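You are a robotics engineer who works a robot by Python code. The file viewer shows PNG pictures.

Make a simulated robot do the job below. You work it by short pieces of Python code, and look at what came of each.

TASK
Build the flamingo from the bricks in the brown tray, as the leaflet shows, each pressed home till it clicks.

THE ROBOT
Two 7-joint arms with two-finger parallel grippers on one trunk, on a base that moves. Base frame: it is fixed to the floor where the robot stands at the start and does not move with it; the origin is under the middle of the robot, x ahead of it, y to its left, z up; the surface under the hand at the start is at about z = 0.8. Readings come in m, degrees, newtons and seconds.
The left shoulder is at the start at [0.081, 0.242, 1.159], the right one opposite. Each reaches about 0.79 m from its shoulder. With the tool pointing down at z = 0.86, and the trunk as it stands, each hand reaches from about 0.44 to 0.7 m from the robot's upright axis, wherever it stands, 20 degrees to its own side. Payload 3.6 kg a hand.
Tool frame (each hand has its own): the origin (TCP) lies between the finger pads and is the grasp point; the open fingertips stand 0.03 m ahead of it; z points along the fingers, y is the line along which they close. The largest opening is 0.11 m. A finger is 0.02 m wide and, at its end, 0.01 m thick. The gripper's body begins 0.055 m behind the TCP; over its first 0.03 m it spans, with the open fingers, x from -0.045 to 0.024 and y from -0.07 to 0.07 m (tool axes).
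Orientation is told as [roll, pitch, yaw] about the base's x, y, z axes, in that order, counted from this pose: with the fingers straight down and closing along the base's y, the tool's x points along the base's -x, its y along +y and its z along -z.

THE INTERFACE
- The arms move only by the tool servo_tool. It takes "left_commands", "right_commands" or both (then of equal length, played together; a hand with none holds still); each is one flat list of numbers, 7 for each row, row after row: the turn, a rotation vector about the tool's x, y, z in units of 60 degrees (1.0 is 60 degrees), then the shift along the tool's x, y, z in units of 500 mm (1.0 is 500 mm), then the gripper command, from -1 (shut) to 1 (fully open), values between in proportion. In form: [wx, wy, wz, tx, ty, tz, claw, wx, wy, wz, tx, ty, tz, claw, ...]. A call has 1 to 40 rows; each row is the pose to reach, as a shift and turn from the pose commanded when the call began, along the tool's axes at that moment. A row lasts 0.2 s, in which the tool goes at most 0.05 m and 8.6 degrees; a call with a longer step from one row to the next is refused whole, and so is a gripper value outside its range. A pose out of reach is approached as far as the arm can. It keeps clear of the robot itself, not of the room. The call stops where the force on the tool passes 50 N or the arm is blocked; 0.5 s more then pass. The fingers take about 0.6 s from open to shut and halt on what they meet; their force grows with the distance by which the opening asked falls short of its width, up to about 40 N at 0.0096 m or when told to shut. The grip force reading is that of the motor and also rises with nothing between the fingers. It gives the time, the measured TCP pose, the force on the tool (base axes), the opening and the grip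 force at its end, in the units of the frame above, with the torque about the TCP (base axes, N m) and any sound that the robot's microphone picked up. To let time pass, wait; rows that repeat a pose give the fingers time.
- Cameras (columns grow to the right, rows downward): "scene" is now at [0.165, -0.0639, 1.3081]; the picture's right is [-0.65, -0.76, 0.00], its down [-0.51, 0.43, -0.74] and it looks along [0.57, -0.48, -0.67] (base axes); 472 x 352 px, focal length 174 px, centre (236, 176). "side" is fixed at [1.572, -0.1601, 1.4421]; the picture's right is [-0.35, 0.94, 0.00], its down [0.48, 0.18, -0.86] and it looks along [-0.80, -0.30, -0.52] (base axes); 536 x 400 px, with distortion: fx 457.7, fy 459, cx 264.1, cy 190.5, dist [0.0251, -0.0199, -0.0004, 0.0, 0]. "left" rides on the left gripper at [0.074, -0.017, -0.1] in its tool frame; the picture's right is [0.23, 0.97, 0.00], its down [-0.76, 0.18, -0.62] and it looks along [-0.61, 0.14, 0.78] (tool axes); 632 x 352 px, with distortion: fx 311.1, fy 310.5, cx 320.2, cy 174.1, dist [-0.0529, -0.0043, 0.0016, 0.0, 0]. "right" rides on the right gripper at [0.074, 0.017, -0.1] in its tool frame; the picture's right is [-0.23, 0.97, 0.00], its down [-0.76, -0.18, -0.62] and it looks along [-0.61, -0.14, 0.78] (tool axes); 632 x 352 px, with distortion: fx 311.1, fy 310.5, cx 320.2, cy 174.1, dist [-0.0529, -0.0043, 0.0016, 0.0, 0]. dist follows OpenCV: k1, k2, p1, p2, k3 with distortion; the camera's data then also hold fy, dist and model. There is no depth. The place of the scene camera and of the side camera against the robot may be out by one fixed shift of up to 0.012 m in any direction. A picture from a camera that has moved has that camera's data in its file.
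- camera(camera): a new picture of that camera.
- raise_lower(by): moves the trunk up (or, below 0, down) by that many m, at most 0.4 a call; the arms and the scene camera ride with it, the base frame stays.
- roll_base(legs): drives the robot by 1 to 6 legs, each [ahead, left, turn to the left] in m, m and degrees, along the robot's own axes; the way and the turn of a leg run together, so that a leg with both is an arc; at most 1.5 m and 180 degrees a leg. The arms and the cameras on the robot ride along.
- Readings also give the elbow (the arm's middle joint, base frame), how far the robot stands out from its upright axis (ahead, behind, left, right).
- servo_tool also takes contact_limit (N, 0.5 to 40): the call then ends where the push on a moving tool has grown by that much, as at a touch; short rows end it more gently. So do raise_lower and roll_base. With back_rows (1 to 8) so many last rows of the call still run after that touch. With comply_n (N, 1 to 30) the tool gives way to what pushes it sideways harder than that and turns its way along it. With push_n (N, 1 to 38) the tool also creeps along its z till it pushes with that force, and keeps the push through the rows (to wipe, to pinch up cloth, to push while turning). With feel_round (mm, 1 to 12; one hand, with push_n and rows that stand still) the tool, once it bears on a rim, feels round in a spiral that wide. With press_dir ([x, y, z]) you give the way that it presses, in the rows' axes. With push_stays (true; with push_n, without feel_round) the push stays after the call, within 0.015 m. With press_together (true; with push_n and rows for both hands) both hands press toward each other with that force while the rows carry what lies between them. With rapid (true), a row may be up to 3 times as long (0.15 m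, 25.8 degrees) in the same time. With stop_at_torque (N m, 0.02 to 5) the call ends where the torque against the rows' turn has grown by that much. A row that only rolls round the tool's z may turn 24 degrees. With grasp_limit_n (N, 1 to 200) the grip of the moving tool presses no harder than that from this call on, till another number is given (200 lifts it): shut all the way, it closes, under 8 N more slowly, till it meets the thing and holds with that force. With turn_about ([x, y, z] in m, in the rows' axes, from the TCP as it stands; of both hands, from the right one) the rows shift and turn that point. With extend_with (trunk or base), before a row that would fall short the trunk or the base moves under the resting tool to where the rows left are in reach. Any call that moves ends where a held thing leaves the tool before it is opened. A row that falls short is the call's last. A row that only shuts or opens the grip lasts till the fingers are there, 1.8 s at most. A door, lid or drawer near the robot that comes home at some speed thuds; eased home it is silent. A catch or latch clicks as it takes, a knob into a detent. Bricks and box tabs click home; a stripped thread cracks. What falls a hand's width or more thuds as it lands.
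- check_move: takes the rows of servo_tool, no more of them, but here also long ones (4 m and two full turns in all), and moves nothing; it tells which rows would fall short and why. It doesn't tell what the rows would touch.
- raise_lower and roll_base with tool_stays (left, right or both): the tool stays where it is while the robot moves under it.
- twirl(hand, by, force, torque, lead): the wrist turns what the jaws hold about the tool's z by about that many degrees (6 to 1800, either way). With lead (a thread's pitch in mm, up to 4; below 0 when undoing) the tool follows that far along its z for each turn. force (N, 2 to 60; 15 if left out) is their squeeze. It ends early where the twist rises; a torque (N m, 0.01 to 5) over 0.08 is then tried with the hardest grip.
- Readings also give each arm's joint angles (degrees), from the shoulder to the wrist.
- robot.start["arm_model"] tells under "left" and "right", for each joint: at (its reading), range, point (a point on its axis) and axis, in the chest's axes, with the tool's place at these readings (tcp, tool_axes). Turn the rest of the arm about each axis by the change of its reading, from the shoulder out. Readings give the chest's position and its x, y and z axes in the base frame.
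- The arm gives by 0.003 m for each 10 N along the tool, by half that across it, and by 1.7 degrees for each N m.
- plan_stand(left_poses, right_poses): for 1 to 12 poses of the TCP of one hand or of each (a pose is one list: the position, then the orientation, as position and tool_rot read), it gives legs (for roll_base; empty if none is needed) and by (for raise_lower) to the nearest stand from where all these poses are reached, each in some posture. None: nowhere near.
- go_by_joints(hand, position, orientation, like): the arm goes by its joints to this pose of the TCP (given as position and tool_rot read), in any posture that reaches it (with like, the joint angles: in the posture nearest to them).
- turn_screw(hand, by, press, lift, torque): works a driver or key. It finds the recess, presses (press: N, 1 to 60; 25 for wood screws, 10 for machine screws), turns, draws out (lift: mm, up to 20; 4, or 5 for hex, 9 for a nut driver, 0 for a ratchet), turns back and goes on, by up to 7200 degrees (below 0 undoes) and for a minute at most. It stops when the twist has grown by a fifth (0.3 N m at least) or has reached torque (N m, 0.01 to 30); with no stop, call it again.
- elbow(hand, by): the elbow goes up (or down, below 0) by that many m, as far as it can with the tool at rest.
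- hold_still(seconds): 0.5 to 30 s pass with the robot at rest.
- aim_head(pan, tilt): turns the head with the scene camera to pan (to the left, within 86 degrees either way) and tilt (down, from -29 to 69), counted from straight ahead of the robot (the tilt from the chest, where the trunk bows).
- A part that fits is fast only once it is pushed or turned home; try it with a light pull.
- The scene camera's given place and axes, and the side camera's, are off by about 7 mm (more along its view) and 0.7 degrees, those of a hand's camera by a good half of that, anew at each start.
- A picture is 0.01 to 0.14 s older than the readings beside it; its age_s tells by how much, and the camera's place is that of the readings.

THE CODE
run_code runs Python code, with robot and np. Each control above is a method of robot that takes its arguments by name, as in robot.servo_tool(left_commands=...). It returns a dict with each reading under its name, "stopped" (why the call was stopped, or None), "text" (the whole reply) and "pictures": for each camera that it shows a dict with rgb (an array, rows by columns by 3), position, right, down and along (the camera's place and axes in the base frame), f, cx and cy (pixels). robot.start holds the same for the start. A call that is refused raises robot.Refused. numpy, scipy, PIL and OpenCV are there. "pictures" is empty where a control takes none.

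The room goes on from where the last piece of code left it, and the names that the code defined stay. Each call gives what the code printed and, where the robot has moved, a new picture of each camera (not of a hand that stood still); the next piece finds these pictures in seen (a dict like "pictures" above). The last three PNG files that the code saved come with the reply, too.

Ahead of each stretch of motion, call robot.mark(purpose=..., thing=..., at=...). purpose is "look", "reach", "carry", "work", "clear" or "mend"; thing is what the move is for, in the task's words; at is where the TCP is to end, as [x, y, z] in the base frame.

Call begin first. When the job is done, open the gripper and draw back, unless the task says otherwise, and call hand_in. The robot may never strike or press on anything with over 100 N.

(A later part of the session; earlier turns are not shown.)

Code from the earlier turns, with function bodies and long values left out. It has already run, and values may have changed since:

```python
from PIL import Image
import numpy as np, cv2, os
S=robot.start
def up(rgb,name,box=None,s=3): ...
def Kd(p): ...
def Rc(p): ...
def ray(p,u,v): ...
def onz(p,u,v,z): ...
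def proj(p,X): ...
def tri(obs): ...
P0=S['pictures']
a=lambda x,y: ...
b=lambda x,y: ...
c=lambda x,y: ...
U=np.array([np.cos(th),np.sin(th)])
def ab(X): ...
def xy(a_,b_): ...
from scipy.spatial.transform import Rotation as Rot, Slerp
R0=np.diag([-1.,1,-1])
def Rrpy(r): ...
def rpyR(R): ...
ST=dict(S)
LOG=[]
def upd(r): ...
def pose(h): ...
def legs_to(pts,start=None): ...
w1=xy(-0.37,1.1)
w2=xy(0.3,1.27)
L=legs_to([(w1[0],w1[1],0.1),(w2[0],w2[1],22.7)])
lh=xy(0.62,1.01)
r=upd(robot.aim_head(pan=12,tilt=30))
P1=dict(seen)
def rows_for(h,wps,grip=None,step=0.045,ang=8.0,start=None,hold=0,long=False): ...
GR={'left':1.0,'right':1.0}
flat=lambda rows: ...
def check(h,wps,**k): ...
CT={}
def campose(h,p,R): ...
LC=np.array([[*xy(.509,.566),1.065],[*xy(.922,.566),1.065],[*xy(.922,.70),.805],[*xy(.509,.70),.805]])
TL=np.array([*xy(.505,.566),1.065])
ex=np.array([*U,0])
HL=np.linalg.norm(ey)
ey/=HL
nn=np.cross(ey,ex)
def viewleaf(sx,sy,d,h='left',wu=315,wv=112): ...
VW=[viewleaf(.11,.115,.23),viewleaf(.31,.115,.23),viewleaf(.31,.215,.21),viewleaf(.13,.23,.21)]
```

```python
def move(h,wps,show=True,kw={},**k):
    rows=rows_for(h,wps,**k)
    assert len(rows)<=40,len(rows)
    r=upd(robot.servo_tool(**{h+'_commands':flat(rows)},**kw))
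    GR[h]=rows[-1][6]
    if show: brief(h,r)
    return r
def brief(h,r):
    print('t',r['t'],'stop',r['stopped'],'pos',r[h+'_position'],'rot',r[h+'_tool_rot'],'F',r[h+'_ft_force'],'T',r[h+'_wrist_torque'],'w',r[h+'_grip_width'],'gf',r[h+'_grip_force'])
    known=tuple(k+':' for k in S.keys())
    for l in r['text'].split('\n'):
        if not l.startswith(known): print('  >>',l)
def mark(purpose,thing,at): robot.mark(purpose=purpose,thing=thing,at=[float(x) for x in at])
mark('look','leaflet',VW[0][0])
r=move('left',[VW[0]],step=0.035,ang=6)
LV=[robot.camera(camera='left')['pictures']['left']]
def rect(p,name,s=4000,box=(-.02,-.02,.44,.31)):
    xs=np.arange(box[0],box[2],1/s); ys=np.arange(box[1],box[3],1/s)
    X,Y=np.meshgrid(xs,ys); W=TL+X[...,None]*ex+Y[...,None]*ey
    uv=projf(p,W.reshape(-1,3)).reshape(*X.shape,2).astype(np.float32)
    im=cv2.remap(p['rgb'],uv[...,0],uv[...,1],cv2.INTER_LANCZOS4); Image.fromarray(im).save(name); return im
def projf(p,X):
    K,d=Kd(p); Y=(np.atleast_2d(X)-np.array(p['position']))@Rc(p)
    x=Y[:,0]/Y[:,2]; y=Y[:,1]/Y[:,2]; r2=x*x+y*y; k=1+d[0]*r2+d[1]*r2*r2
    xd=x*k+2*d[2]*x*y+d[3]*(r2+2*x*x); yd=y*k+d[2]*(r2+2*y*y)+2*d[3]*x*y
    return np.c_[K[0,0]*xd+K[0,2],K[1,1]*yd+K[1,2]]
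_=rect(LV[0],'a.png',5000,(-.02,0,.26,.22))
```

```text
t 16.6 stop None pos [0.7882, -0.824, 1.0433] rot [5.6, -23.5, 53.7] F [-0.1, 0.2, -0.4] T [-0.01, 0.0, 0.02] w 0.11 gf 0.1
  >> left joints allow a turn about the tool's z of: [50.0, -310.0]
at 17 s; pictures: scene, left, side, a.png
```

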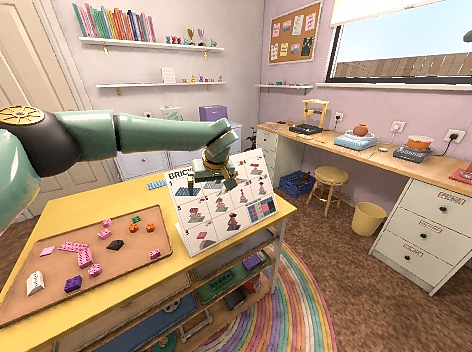

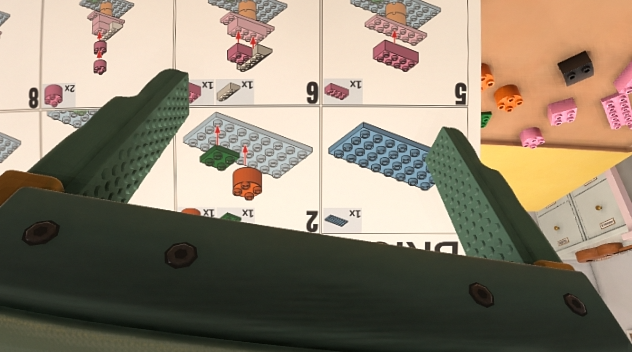

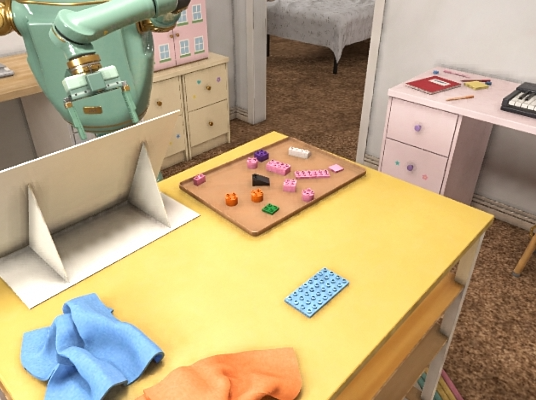

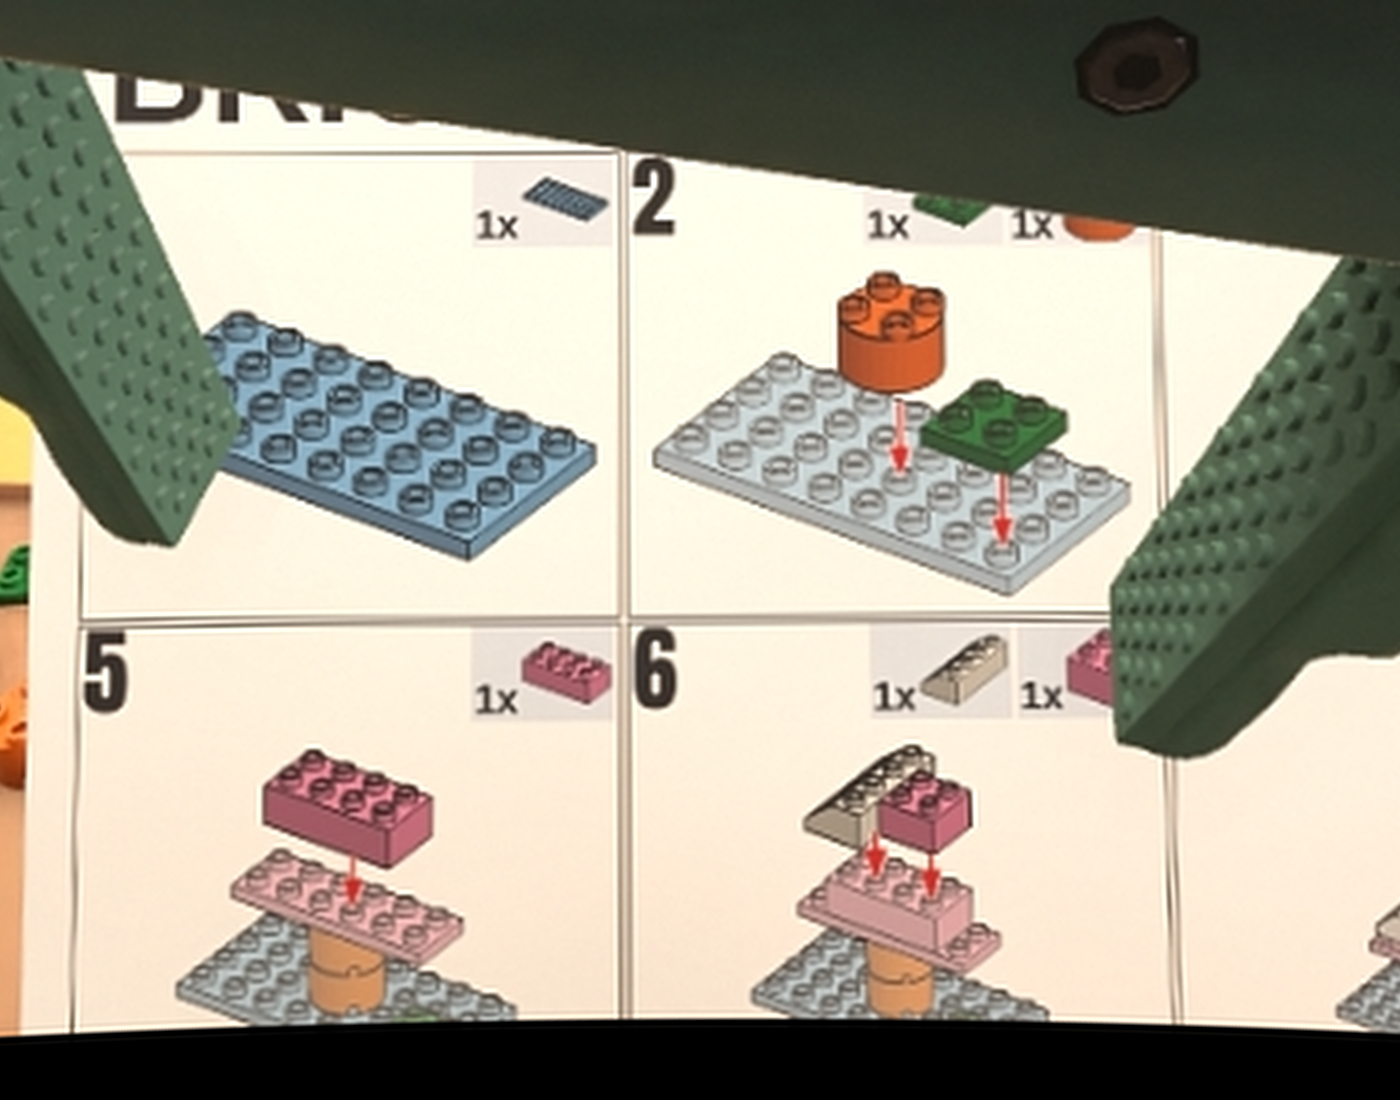

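```python
x,y,hd=ST['robot x, y, heading']; d=0.19*U
mark('look','leaflet',pose('left')[0]+np.array([*d,0]))
r=upd(robot.roll_base(legs=legs_to([(x+d[0],y+d[1],hd)]))); brief('left',r); print(r['robot x, y, heading'])
LV.append(robot.camera(camera='left')['pictures']['left'])
_=rect(LV[1],'a.png',5000,(.16,0,.44,.22))
```

```text
t 19.0 stop None pos [0.9652, -0.894, 1.0443] rot [5.4, -23.5, 54.0] F [0.8, 1.7, 0.9] T [-0.01, -0.01, -0.03] w 0.11 gf 0.0
[0.4609, -1.2998, 23.1]
at 19 s; pictures: scene, right, left, side, a.png
```

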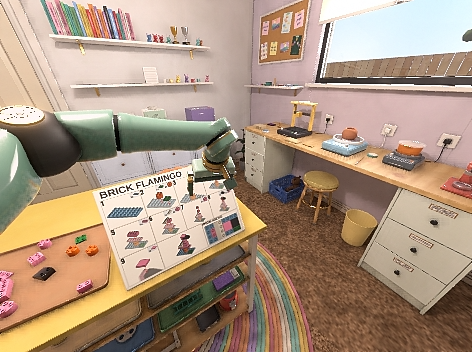

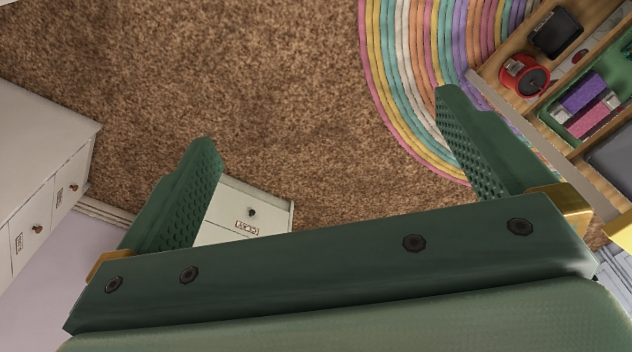

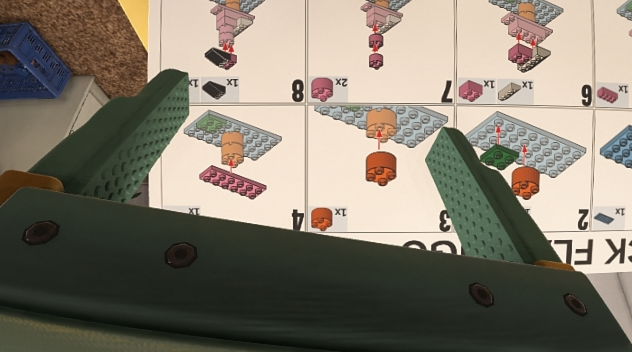

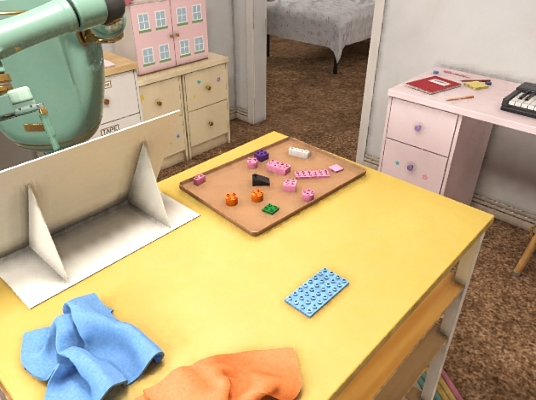

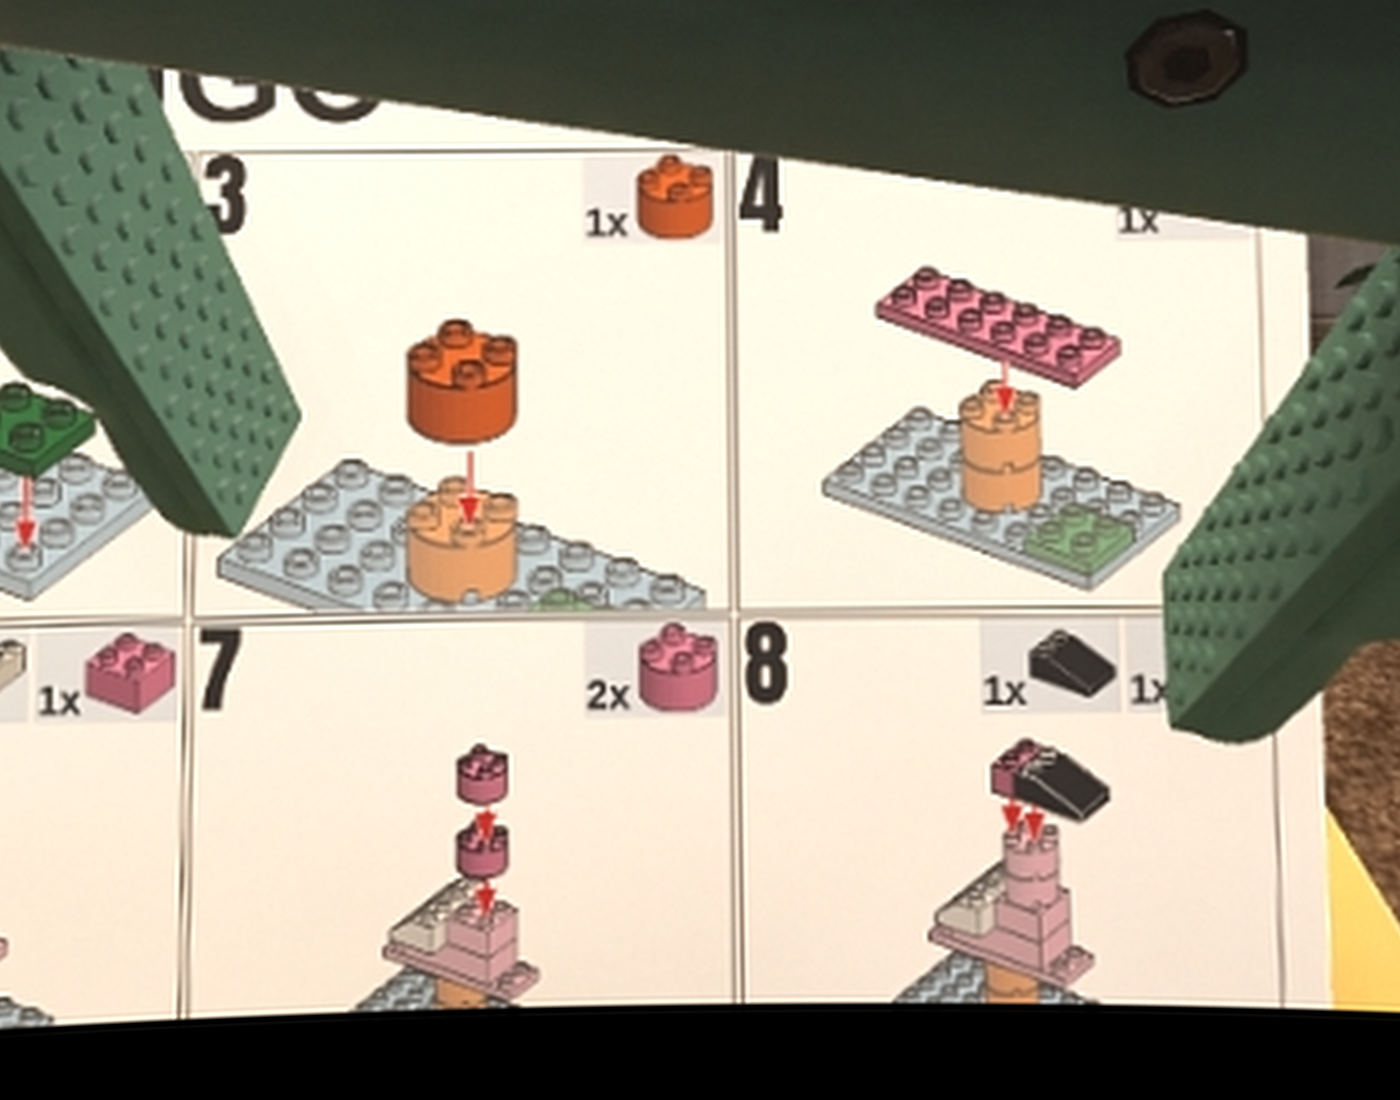

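```python
v=viewleaf(.325,.205,.215)
print(check('left',[v],long=True))
mark('look','leaflet',v[0])
r=move('left',[v],step=0.03,ang=6)
LV.append(robot.camera(camera='left')['pictures']['left'])
_=rect(LV[2],'a.png',5500,(.16,0.10,.44,.31))
```

```text
every row is in reach
t 20.3 stop None pos [0.9759, -0.9347, 0.9555] rot [5.5, -23.7, 53.4] F [0.2, -1.6, 0.2] T [-0.01, -0.01, -0.01] w 0.11 gf 0.1
  >> left joints allow a turn about the tool's z of: [60.0, -300.0]
at 20 s; pictures: scene, left, side, a.png
```

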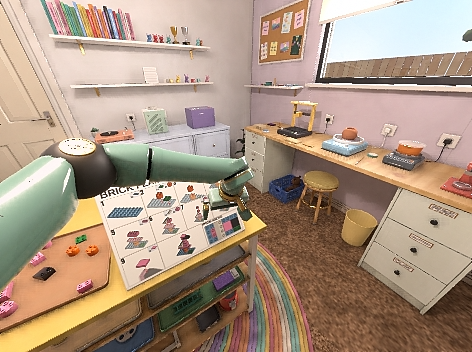

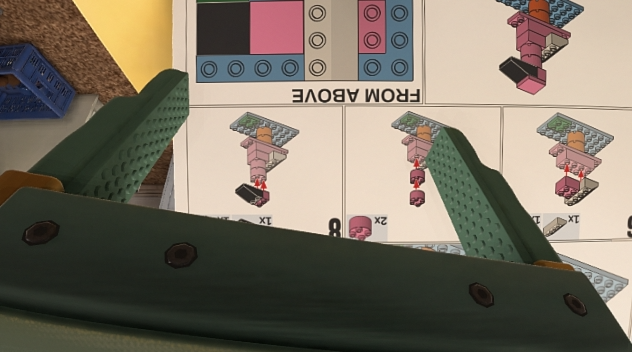

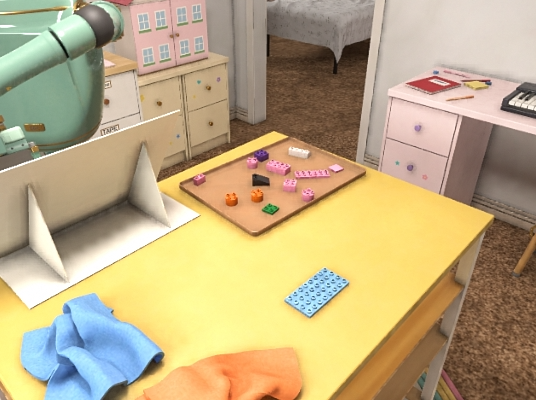

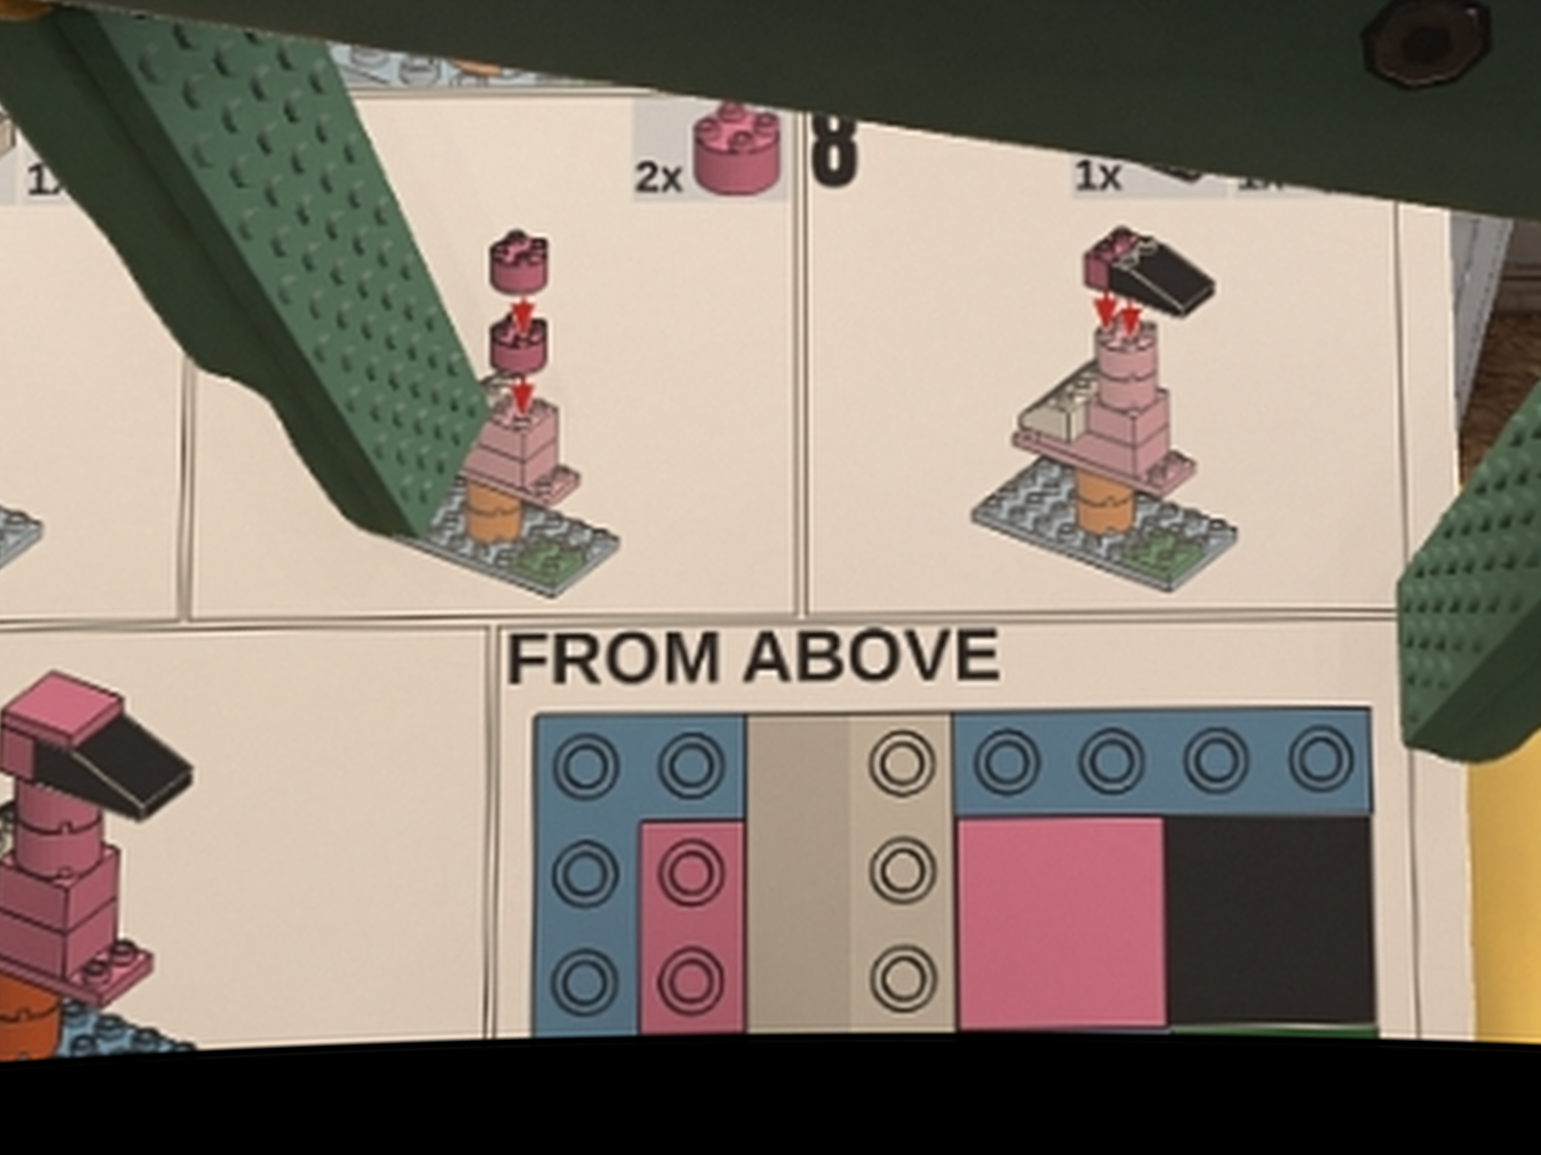

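```python
v=viewleaf(.17,.225,.27)
print(check('left',[v],long=True))
mark('look','leaflet',v[0])
r=move('left',[v],step=0.035,ang=6)
LV.append(robot.camera(camera='left')['pictures']['left'])
_=rect(LV[3],'a.png',4000,(-.01,0.10,.44,.32))
up(P1['left']['rgb'],'b.png',(500,120,632,280),7)
up(LV[0]['rgb'],'c.png',(470,20,632,170),7)
```

```text
every row is in reach
t 21.8 stop None pos [0.8128, -0.9236, 0.9769] rot [5.8, -23.8, 53.4] F [0.2, 0.2, 0.2] T [0.01, 0.01, -0.02] w 0.11 gf 0.0
  >> left joints allow a turn about the tool's z of: [90.0, -290.0]
at 22 s; pictures: scene, left, side, a.png, b.png, c.png
```

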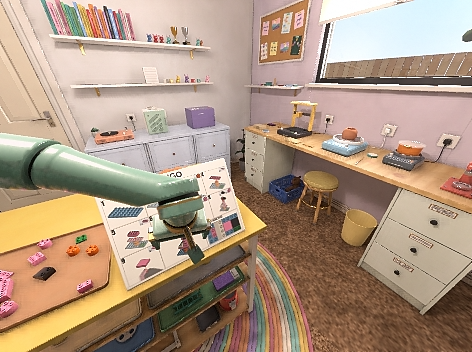

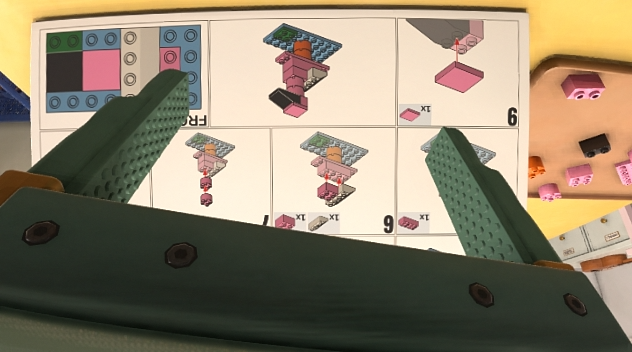

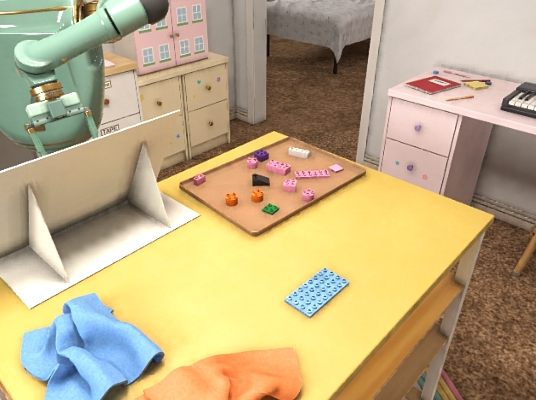

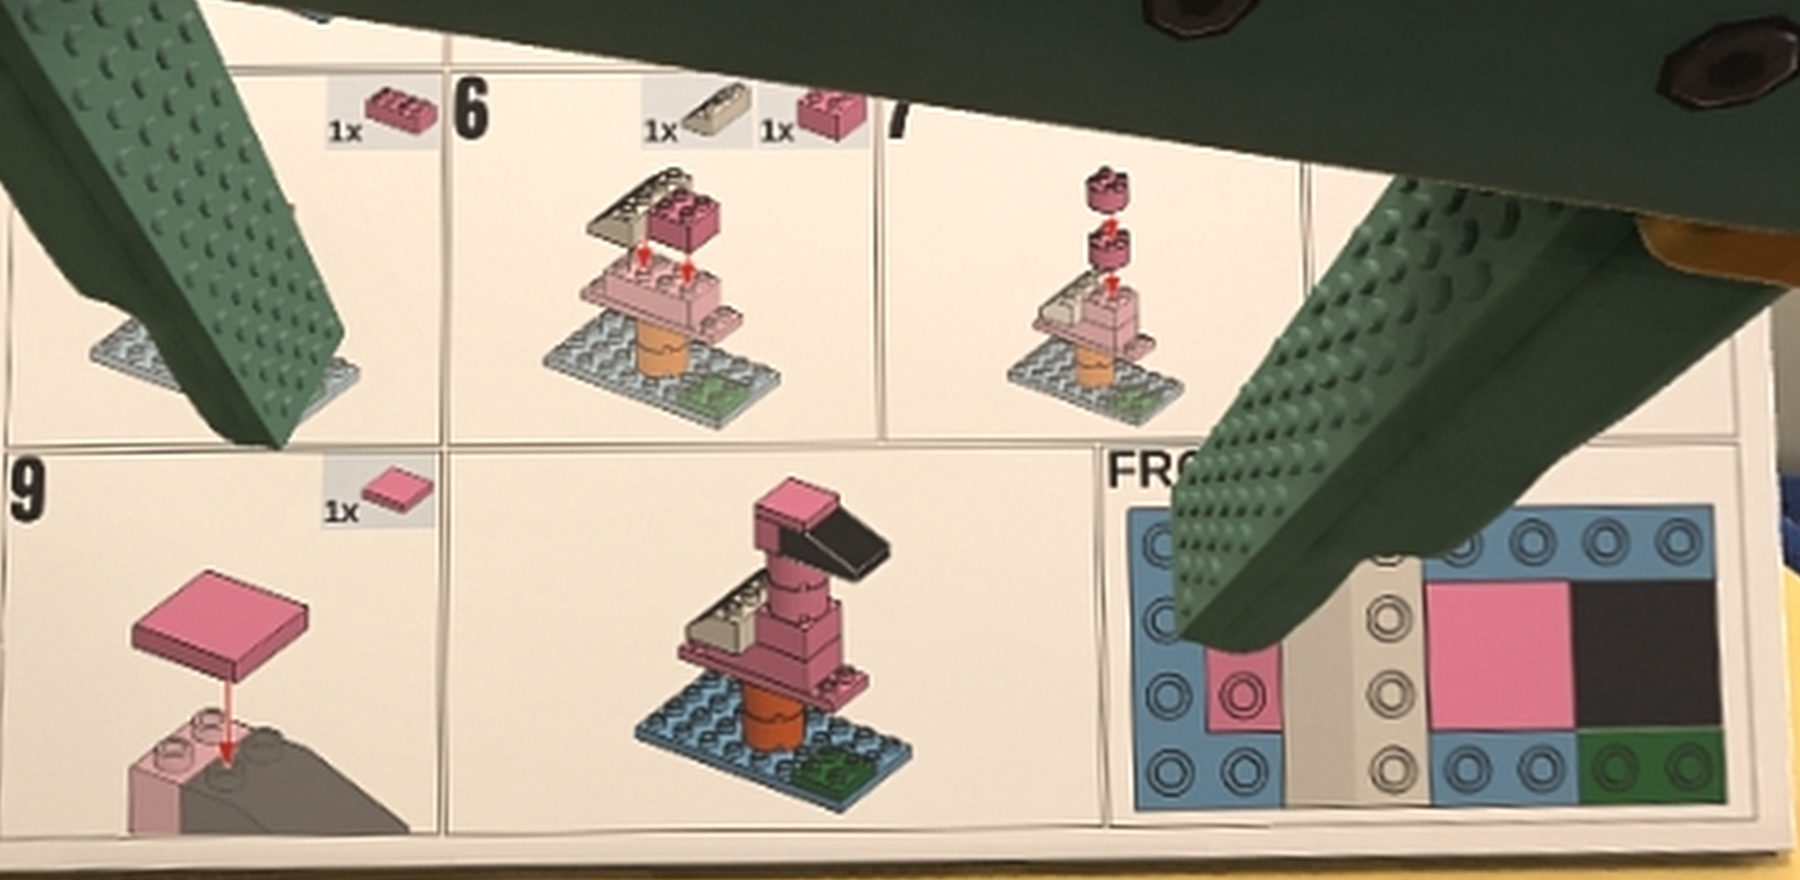

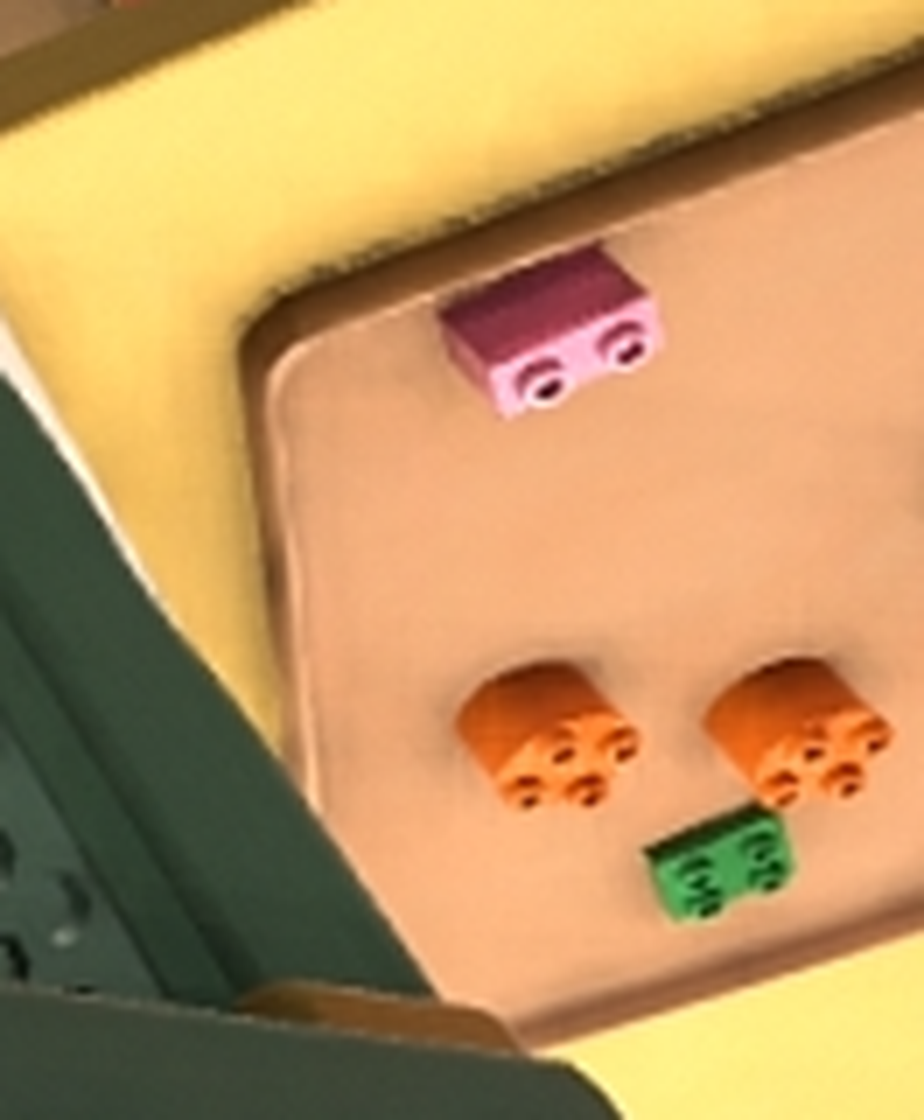

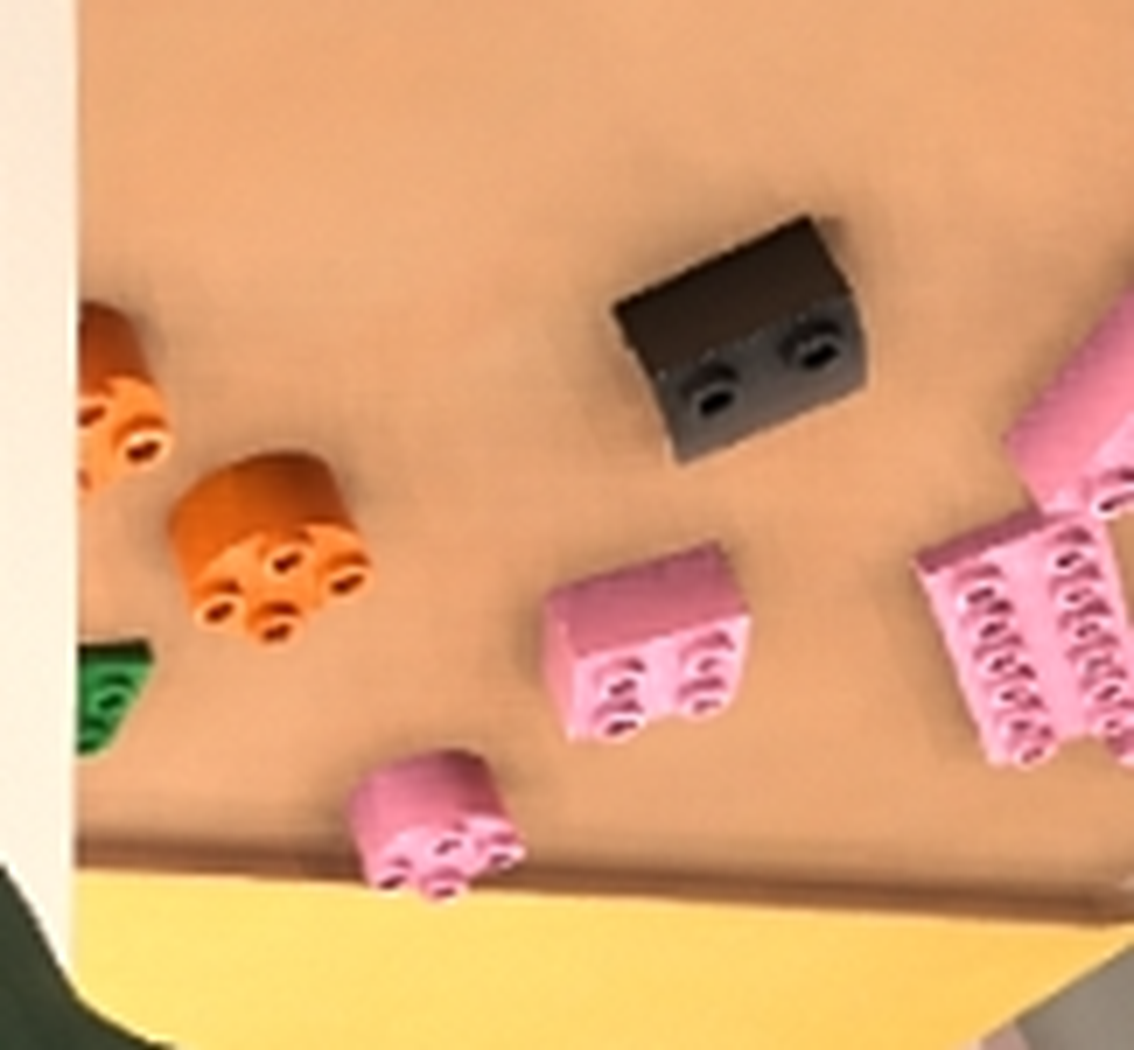

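```python
PC=dict(green=(552,440,.815),orA=(485,362,.825),orB=(357,383,.825),pl26=(762,266,.815),b24=(592,222,.825),white=(697,146,.825),b22=(650,312,.825),rdA=(741,358,.825),rdB=(461,202,.825),b12=(198,286,.825),black=(495,290,.822),tile=(881,238,.812),purple=(507,165,.825),plate=(785,858,.81))
POS={}
for k,(x,y,z) in PC.items():
    POS[k]=onz(*b(x,y),z); print(k,POS[k],ab(POS[k]))
for q in [(825,737),(946,813),(750,980),(622,902)]: X=onz(*b(*q),.807); print(X,ab(X))
x,y,hd=ST['robot x, y, heading']
for ang in (0,-30,-60):
  for dist in (0.7,0.75,0.8,0.85,0.9,0.95,1.0,1.1):
    t=np.radians(hd+ang); p=[x+dist*np.cos(t),y+dist*np.sin(t),0.84]
    print(ang,dist,check('right',[(p,Rrpy([0,0,hd+ang]))],long=True)[40:])
```

```text
green [ 0.6739 -0.483   0.815 ] [0.376 0.419]
orA [ 0.6316 -0.5354  0.825 ] [0.357 0.483]
orB [ 0.6737 -0.589   0.825 ] [0.416 0.517]
pl26 [ 0.4644 -0.433   0.815 ] [0.163 0.452]
b24 [ 0.4661 -0.5343  0.825 ] [0.203 0.545]
white [ 0.3498 -0.5066  0.825 ] [0.085 0.564]
b22 [ 0.5524 -0.4713  0.825 ] [0.259 0.454]
rdA [ 0.581  -0.4124  0.825 ] [0.263 0.389]
rdB [ 0.4696 -0.6142  0.825 ] [0.237 0.618]
b12 [ 0.6128 -0.7116  0.825 ] [0.406 0.653]
black [ 0.5546 -0.5598  0.822 ] [0.295 0.535]
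tile [ 0.4025 -0.3788  0.812 ] [0.085 0.425]
purple [ 0.415  -0.6063  0.825 ] [0.183 0.631]
plate [ 0.9134 -0.2987  0.81  ] [0.528 0.157]
[ 0.8347 -0.3023  0.807 ] [0.456 0.191]
[ 0.8625 -0.2454  0.807 ] [0.46  0.127]
[ 0.9765 -0.2949  0.807 ] [0.584 0.13 ]
[ 0.9555 -0.3517  0.807 ] [0.587 0.19 ]
0 0.7 1: the arm is stretched; short by 0.087 m and 0.0 degrees; the last pose is in reach with the trunk moved by -0.2 m; with extend_with the robot looks for a place from which the rows are in reach)
0 0.75 1: the arm is stretched; short by 0.138 m and 0.0 degrees; no clear posture reaches the last pose from here; it does with the base 0.2 m ahead and 0.0 to the left; with extend_with the robot looks for a place from which the rows are in reach)
0 0.8 1: the arm is stretched; short by 0.187 m and 0.0 degrees; no clear posture reaches the last pose from here; it does with the base 0.2 m ahead and 0.0 to the left and the trunk moved by -0.15; with extend_with the robot looks for a place from which the rows are in reach)
0 0.85 1: the arm is stretched; short by 0.236 m and 0.0 degrees; no clear posture reaches the last pose from here; it does with the base 0.3 m ahead and 0.0 to the left; with extend_with the robot looks for a place from which the rows are in reach)
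0 0.9 1: the arm is stretched; short by 0.287 m and 0.0 degrees; no clear posture reaches the last pose from here; it does with the base 0.3 m ahead and 0.0 to the left and the trunk moved by -0.15; with extend_with the robot looks for a place from which the rows are in reach)
0 0.95 1: the arm is stretched; short by 0.335 m and 0.0 degrees; no clear posture reaches the last pose from here; it does with the base 0.45 m ahead and 0.0 to the left; with extend_with the robot looks for a place from which the rows are in reach)
0 1.0 1: the arm is stretched; short by 0.384 m and 0.0 degrees; no clear posture reaches the last pose from here; it does with the base 0.45 m ahead and 0.0 to the left; with extend_with the robot looks for a place from which the rows are in reach)
0 1.1 1: the arm is stretched; short by 0.483 m and 0.0 degrees; no clear posture reaches the last pose from here; it does with the base 0.6 m ahead and 0.0 to the left; with extend_with the robot looks for a place from which the rows are in reach)
-30 0.7 
-30 0.75 
-30 0.8 1: the arm is stretched; short by 0.046 m and 3.0 degrees; the last pose is in reach with the trunk moved by -0.2 m; with extend_with the robot looks for a place from which the rows are in reach)
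-30 0.85 1: the arm is stretched; short by 0.097 m and 6.0 degrees; the last pose is in reach with the trunk moved by -0.2 m; with extend_with the robot looks for a place from which the rows are in reach)
-30 0.9 1: the arm is stretched; short by 0.145 m and 9.0 degrees; no clear posture reaches the last pose from here; it does with the base 0.2 m ahead and 0.0 to the left; with extend_with the robot looks for a place from which the rows are in reach)
-30 0.95 1: the arm is stretched; short by 0.194 m and 11.0 degrees; no clear posture reaches the last pose from here; it does with the base 0.2 m ahead and 0.0 to the left and the trunk moved by -0.15; with extend_with the robot looks for a place from which the rows are in reach)
-30 1.0 1: the arm is stretched; short by 0.243 m and 12.0 degrees; no clear posture reaches the last pose from here; it does with the base 0.3 m ahead and 0.0 to the left and the trunk moved by -0.15; with extend_with the robot looks for a place from which the rows are in reach)
-30 1.1 1: joint 1, 2, 5 at its end (1 is at the shoulder); short by 0.359 m and 16.0 degrees; no clear posture reaches the last pose from here; it does with the base 0.45 m ahead and 0.0 to the left; with extend_with the robot looks for a place from which the rows are in reach)
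-60 0.7 
-60 0.75 
-60 0.8 
-60 0.85 1: the arm is stretched; short by 0.013 m and 2.0 degrees; the last pose is in reach with the trunk moved by -0.05 m; with extend_with the robot looks for a place from which the rows are in reach)
-60 0.9 1: joint 1, 5 at its end (1 is at the shoulder); short by 0.083 m and 12.0 degrees; no clear posture reaches the last pose from here; it does with the base 0.0 m ahead and -0.1 to the left and the trunk moved by -0.15; with extend_with the robot looks for a place from which the rows are in reach)
-60 0.95 1: joint 1, 5 at its end (1 is at the shoulder); short by 0.131 m and 16.0 degrees; no clear posture reaches the last pose from here; it does with the base 0.141 m ahead and -0.141 to the left; with extend_with the robot looks for a place from which the rows are in reach)
-60 1.0 1: joint 1, 5 at its end (1 is at the shoulder); short by 0.178 m and 20.0 degrees; no clear posture reaches the last pose from here; it does with the base 0.0 m ahead and -0.2 to the left and the trunk moved by -0.15; with extend_with the robot looks for a place from which the rows are in reach)
-60 1.1 1: joint 1, 5 at its end (1 is at the shoulder); short by 0.276 m and 27.0 degrees; no clear posture reaches the last pose from here; it does with the base 0.212 m ahead and -0.212 to the left and the trunk moved by -0.15; with extend_with the robot looks for a place from which the rows are in reach)
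at 22 s; pictures: scene, side
```

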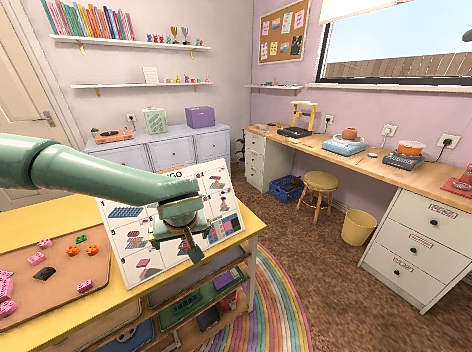

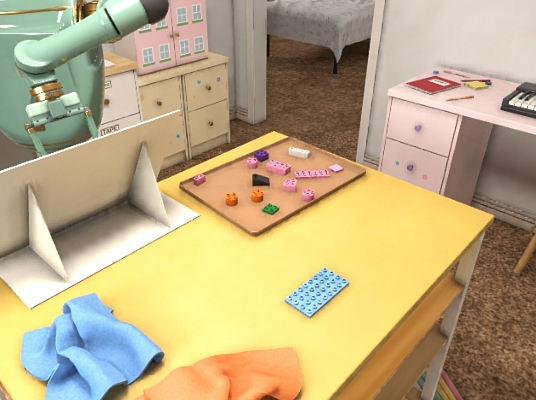

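```python
x,y,hd=ST['robot x, y, heading']
def rob2w(f,l,z):
    x,y,hd=ST['robot x, y, heading']; t=np.radians(hd)
    return np.array([x+f*np.cos(t)-l*np.sin(t),y+f*np.sin(t)+l*np.cos(t),z])
pL=rob2w(0.38,0.20,1.06); RL=Rrpy([0,0,hd])
print(ab(pL),check('left',[(pL,RL)],long=True))
mark('clear','leaflet',pL)
r=move('left',[(pL,RL)],step=0.035,ang=6)
H=17.7
w1=xy(-0.38,1.17); w2=xy(-0.38,0.35); w3=xy(-0.31,0.13)
L=legs_to([(w1[0],w1[1],H),(w2[0],w2[1],H),(w3[0],w3[1],H)]); print(L)
mark('reach','green plate',[*xy(0.2,0.24),1.01])
r=upd(robot.roll_base(legs=L)); print(r['text']); print(ab(r['robot x, y, heading']))
r=upd(robot.aim_head(pan=-48,tilt=35)); print(r['head pan, tilt'])
```

```text
[0.613 0.844] every row is in reach
t 24.3 stop None pos [0.7305, -0.9648, 1.0626] rot [-0.4, 0.2, 23.3] F [0.1, 0.6, -0.2] T [-0.01, 0.04, 0.0] w 0.11 gf 0.0
  >> left joints allow a turn about the tool's z of: [30.0, -340.0]
[[-0.5806375792412923, 0.651824315538541, -5.400000000000002], [0.5270858399429622, 0.6281564433575619, 0.0], [0.19503638514936705, 0.12353464480811743, 0.0]]
t: 38.4
left_position: [0.4521, 0.338, 1.0626]
left_tool_rot: [-0.2, 0.4, 17.9]
left_ft_force: [-0.2, -0.4, -0.3]
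left_wrist_torque: [0.0, 0.0, 0.0]
left_grip_width: 0.11
left_grip_force: 0.1
left_joint angles: [133.1, 47.8, -109.2, 125.4, -99.0, 100.8, -138.3]
left_elbow: [0.2834, 0.5395, 1.2763]
right_position: [0.576, -0.2653, 1.0155]
right_tool_rot: [-0.1, 0.0, 17.4]
right_ft_force: [-0.1, 0.2, -0.8]
right_wrist_torque: [0.03, -0.02, 0.0]
right_grip_width: 0.11
right_grip_force: 0.0
right_joint angles: [12.3, 133.7, -23.6, 130.1, 135.4, -59.3, 34.5]
right_elbow: [0.3881, -0.398, 1.3631]
trunk travel left (down, up): [-0.275, 0.488]
robot x, y, heading: [0.1515, 0.0279, 17.5]
stands out: [0.439, 0.315, 0.543, 0.528]
chest position: [0.1974, 0.0577, 1.1643]
chest axes: [[0.9418, 0.2942, -0.1627], [-0.3005, 0.9536, -0.0152], [0.1507, 0.0632, 0.9866]]
head pan, tilt: [11.9, 30.0]
[-0.301  0.144]
[-47.9, 34.9]
at 40 s; pictures: scene, right, left, side
```

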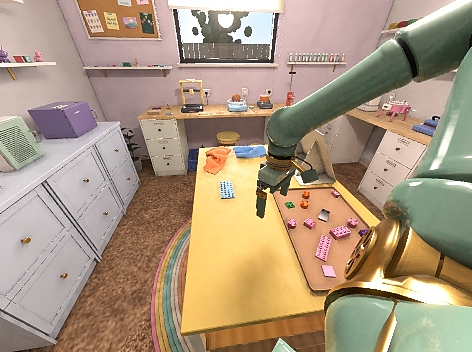

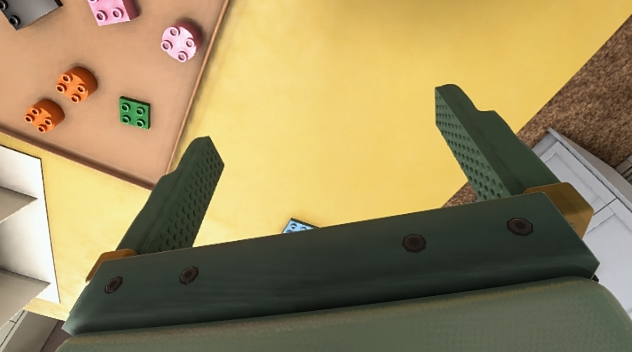

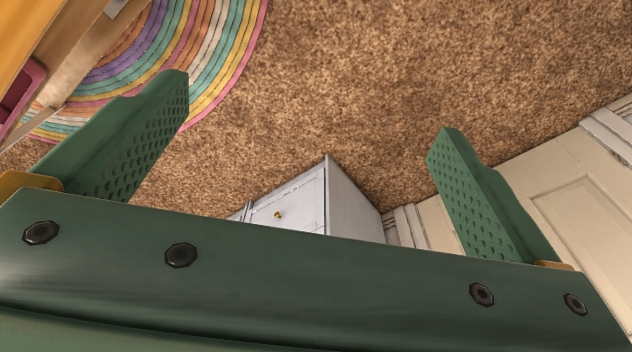

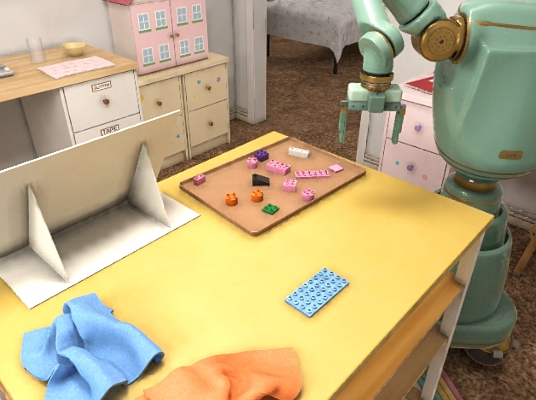

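```python
P2=dict(seen)
for n,(a_,b_,z) in dict(center=(.522,.16,.845),white=(.54,.16,.915),top=(.505,.16,1.01),green=(.376,.419,.835),orB=(.416,.517,.84),b12=(.406,.653,.84),tile=(.085,.425,.835),pl26=(.163,.452,.835),whitep=(.085,.564,.84)).items():
    print(n,check('right',[([*xy(a_,b_),z],Rrpy([0,0,-22]))],long=True)[:190])
print(robot.plan_stand(right_poses=[[*map(float,xy(a_,b_)),z,0,0,-22] for a_,b_,z in [(.54,.16,.845),(.505,.16,1.01),(.416,.517,.84),(.163,.452,.835)]])['text'])
for k,(u,v,z) in dict(green=(135,113,.812),orA=(74,86,.825),rdA=(179,44,.825)).items(): X=onz(P2['right'],u,v,z); print(k,X,ab(X))
up(P2['right']['rgb'],'a.png',(0,0,340,240),4)
```

```text
center right hand would fall short: row 1 (row 1: the arm is stretched; short by 0.028 m and 3.0 degrees; the last pose is in reach with the trunk moved by -0.2 m; with extend_with the robot looks 
white right hand would fall short: row 1 (row 1: the arm is stretched; short by 0.035 m and 4.0 degrees; the last pose is in reach with the trunk moved by -0.1 m; with extend_with the robot looks 
top every row is in reach
green every row is in reach
orB every row is in reach
b12 right hand would fall short: row 1 (row 1: the arm is stretched; short by 0.029 m and 2.0 degrees; no clear posture reaches the last pose from here; it does with the base 0.0 m ahead and -0.
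tile right hand would fall short: row 1 (row 1: joint 4 at its end (1 is at the shoulder); short by 0.148 m and 22.0 degrees; another posture of the arm reaches the last pose; with extend_with th
pl26 every row is in reach
whitep every row is in reach
legs: [[0.0, 0.0, 15.0]]
by: -0.2
green [ 0.6683 -0.4637  0.812 ] [0.363 0.403]
orA [ 0.6335 -0.511   0.825 ] [0.349 0.46 ]
rdA [ 0.5873 -0.3947  0.825 ] [0.262 0.37 ]
at 40 s; pictures: scene, side, a.png
```

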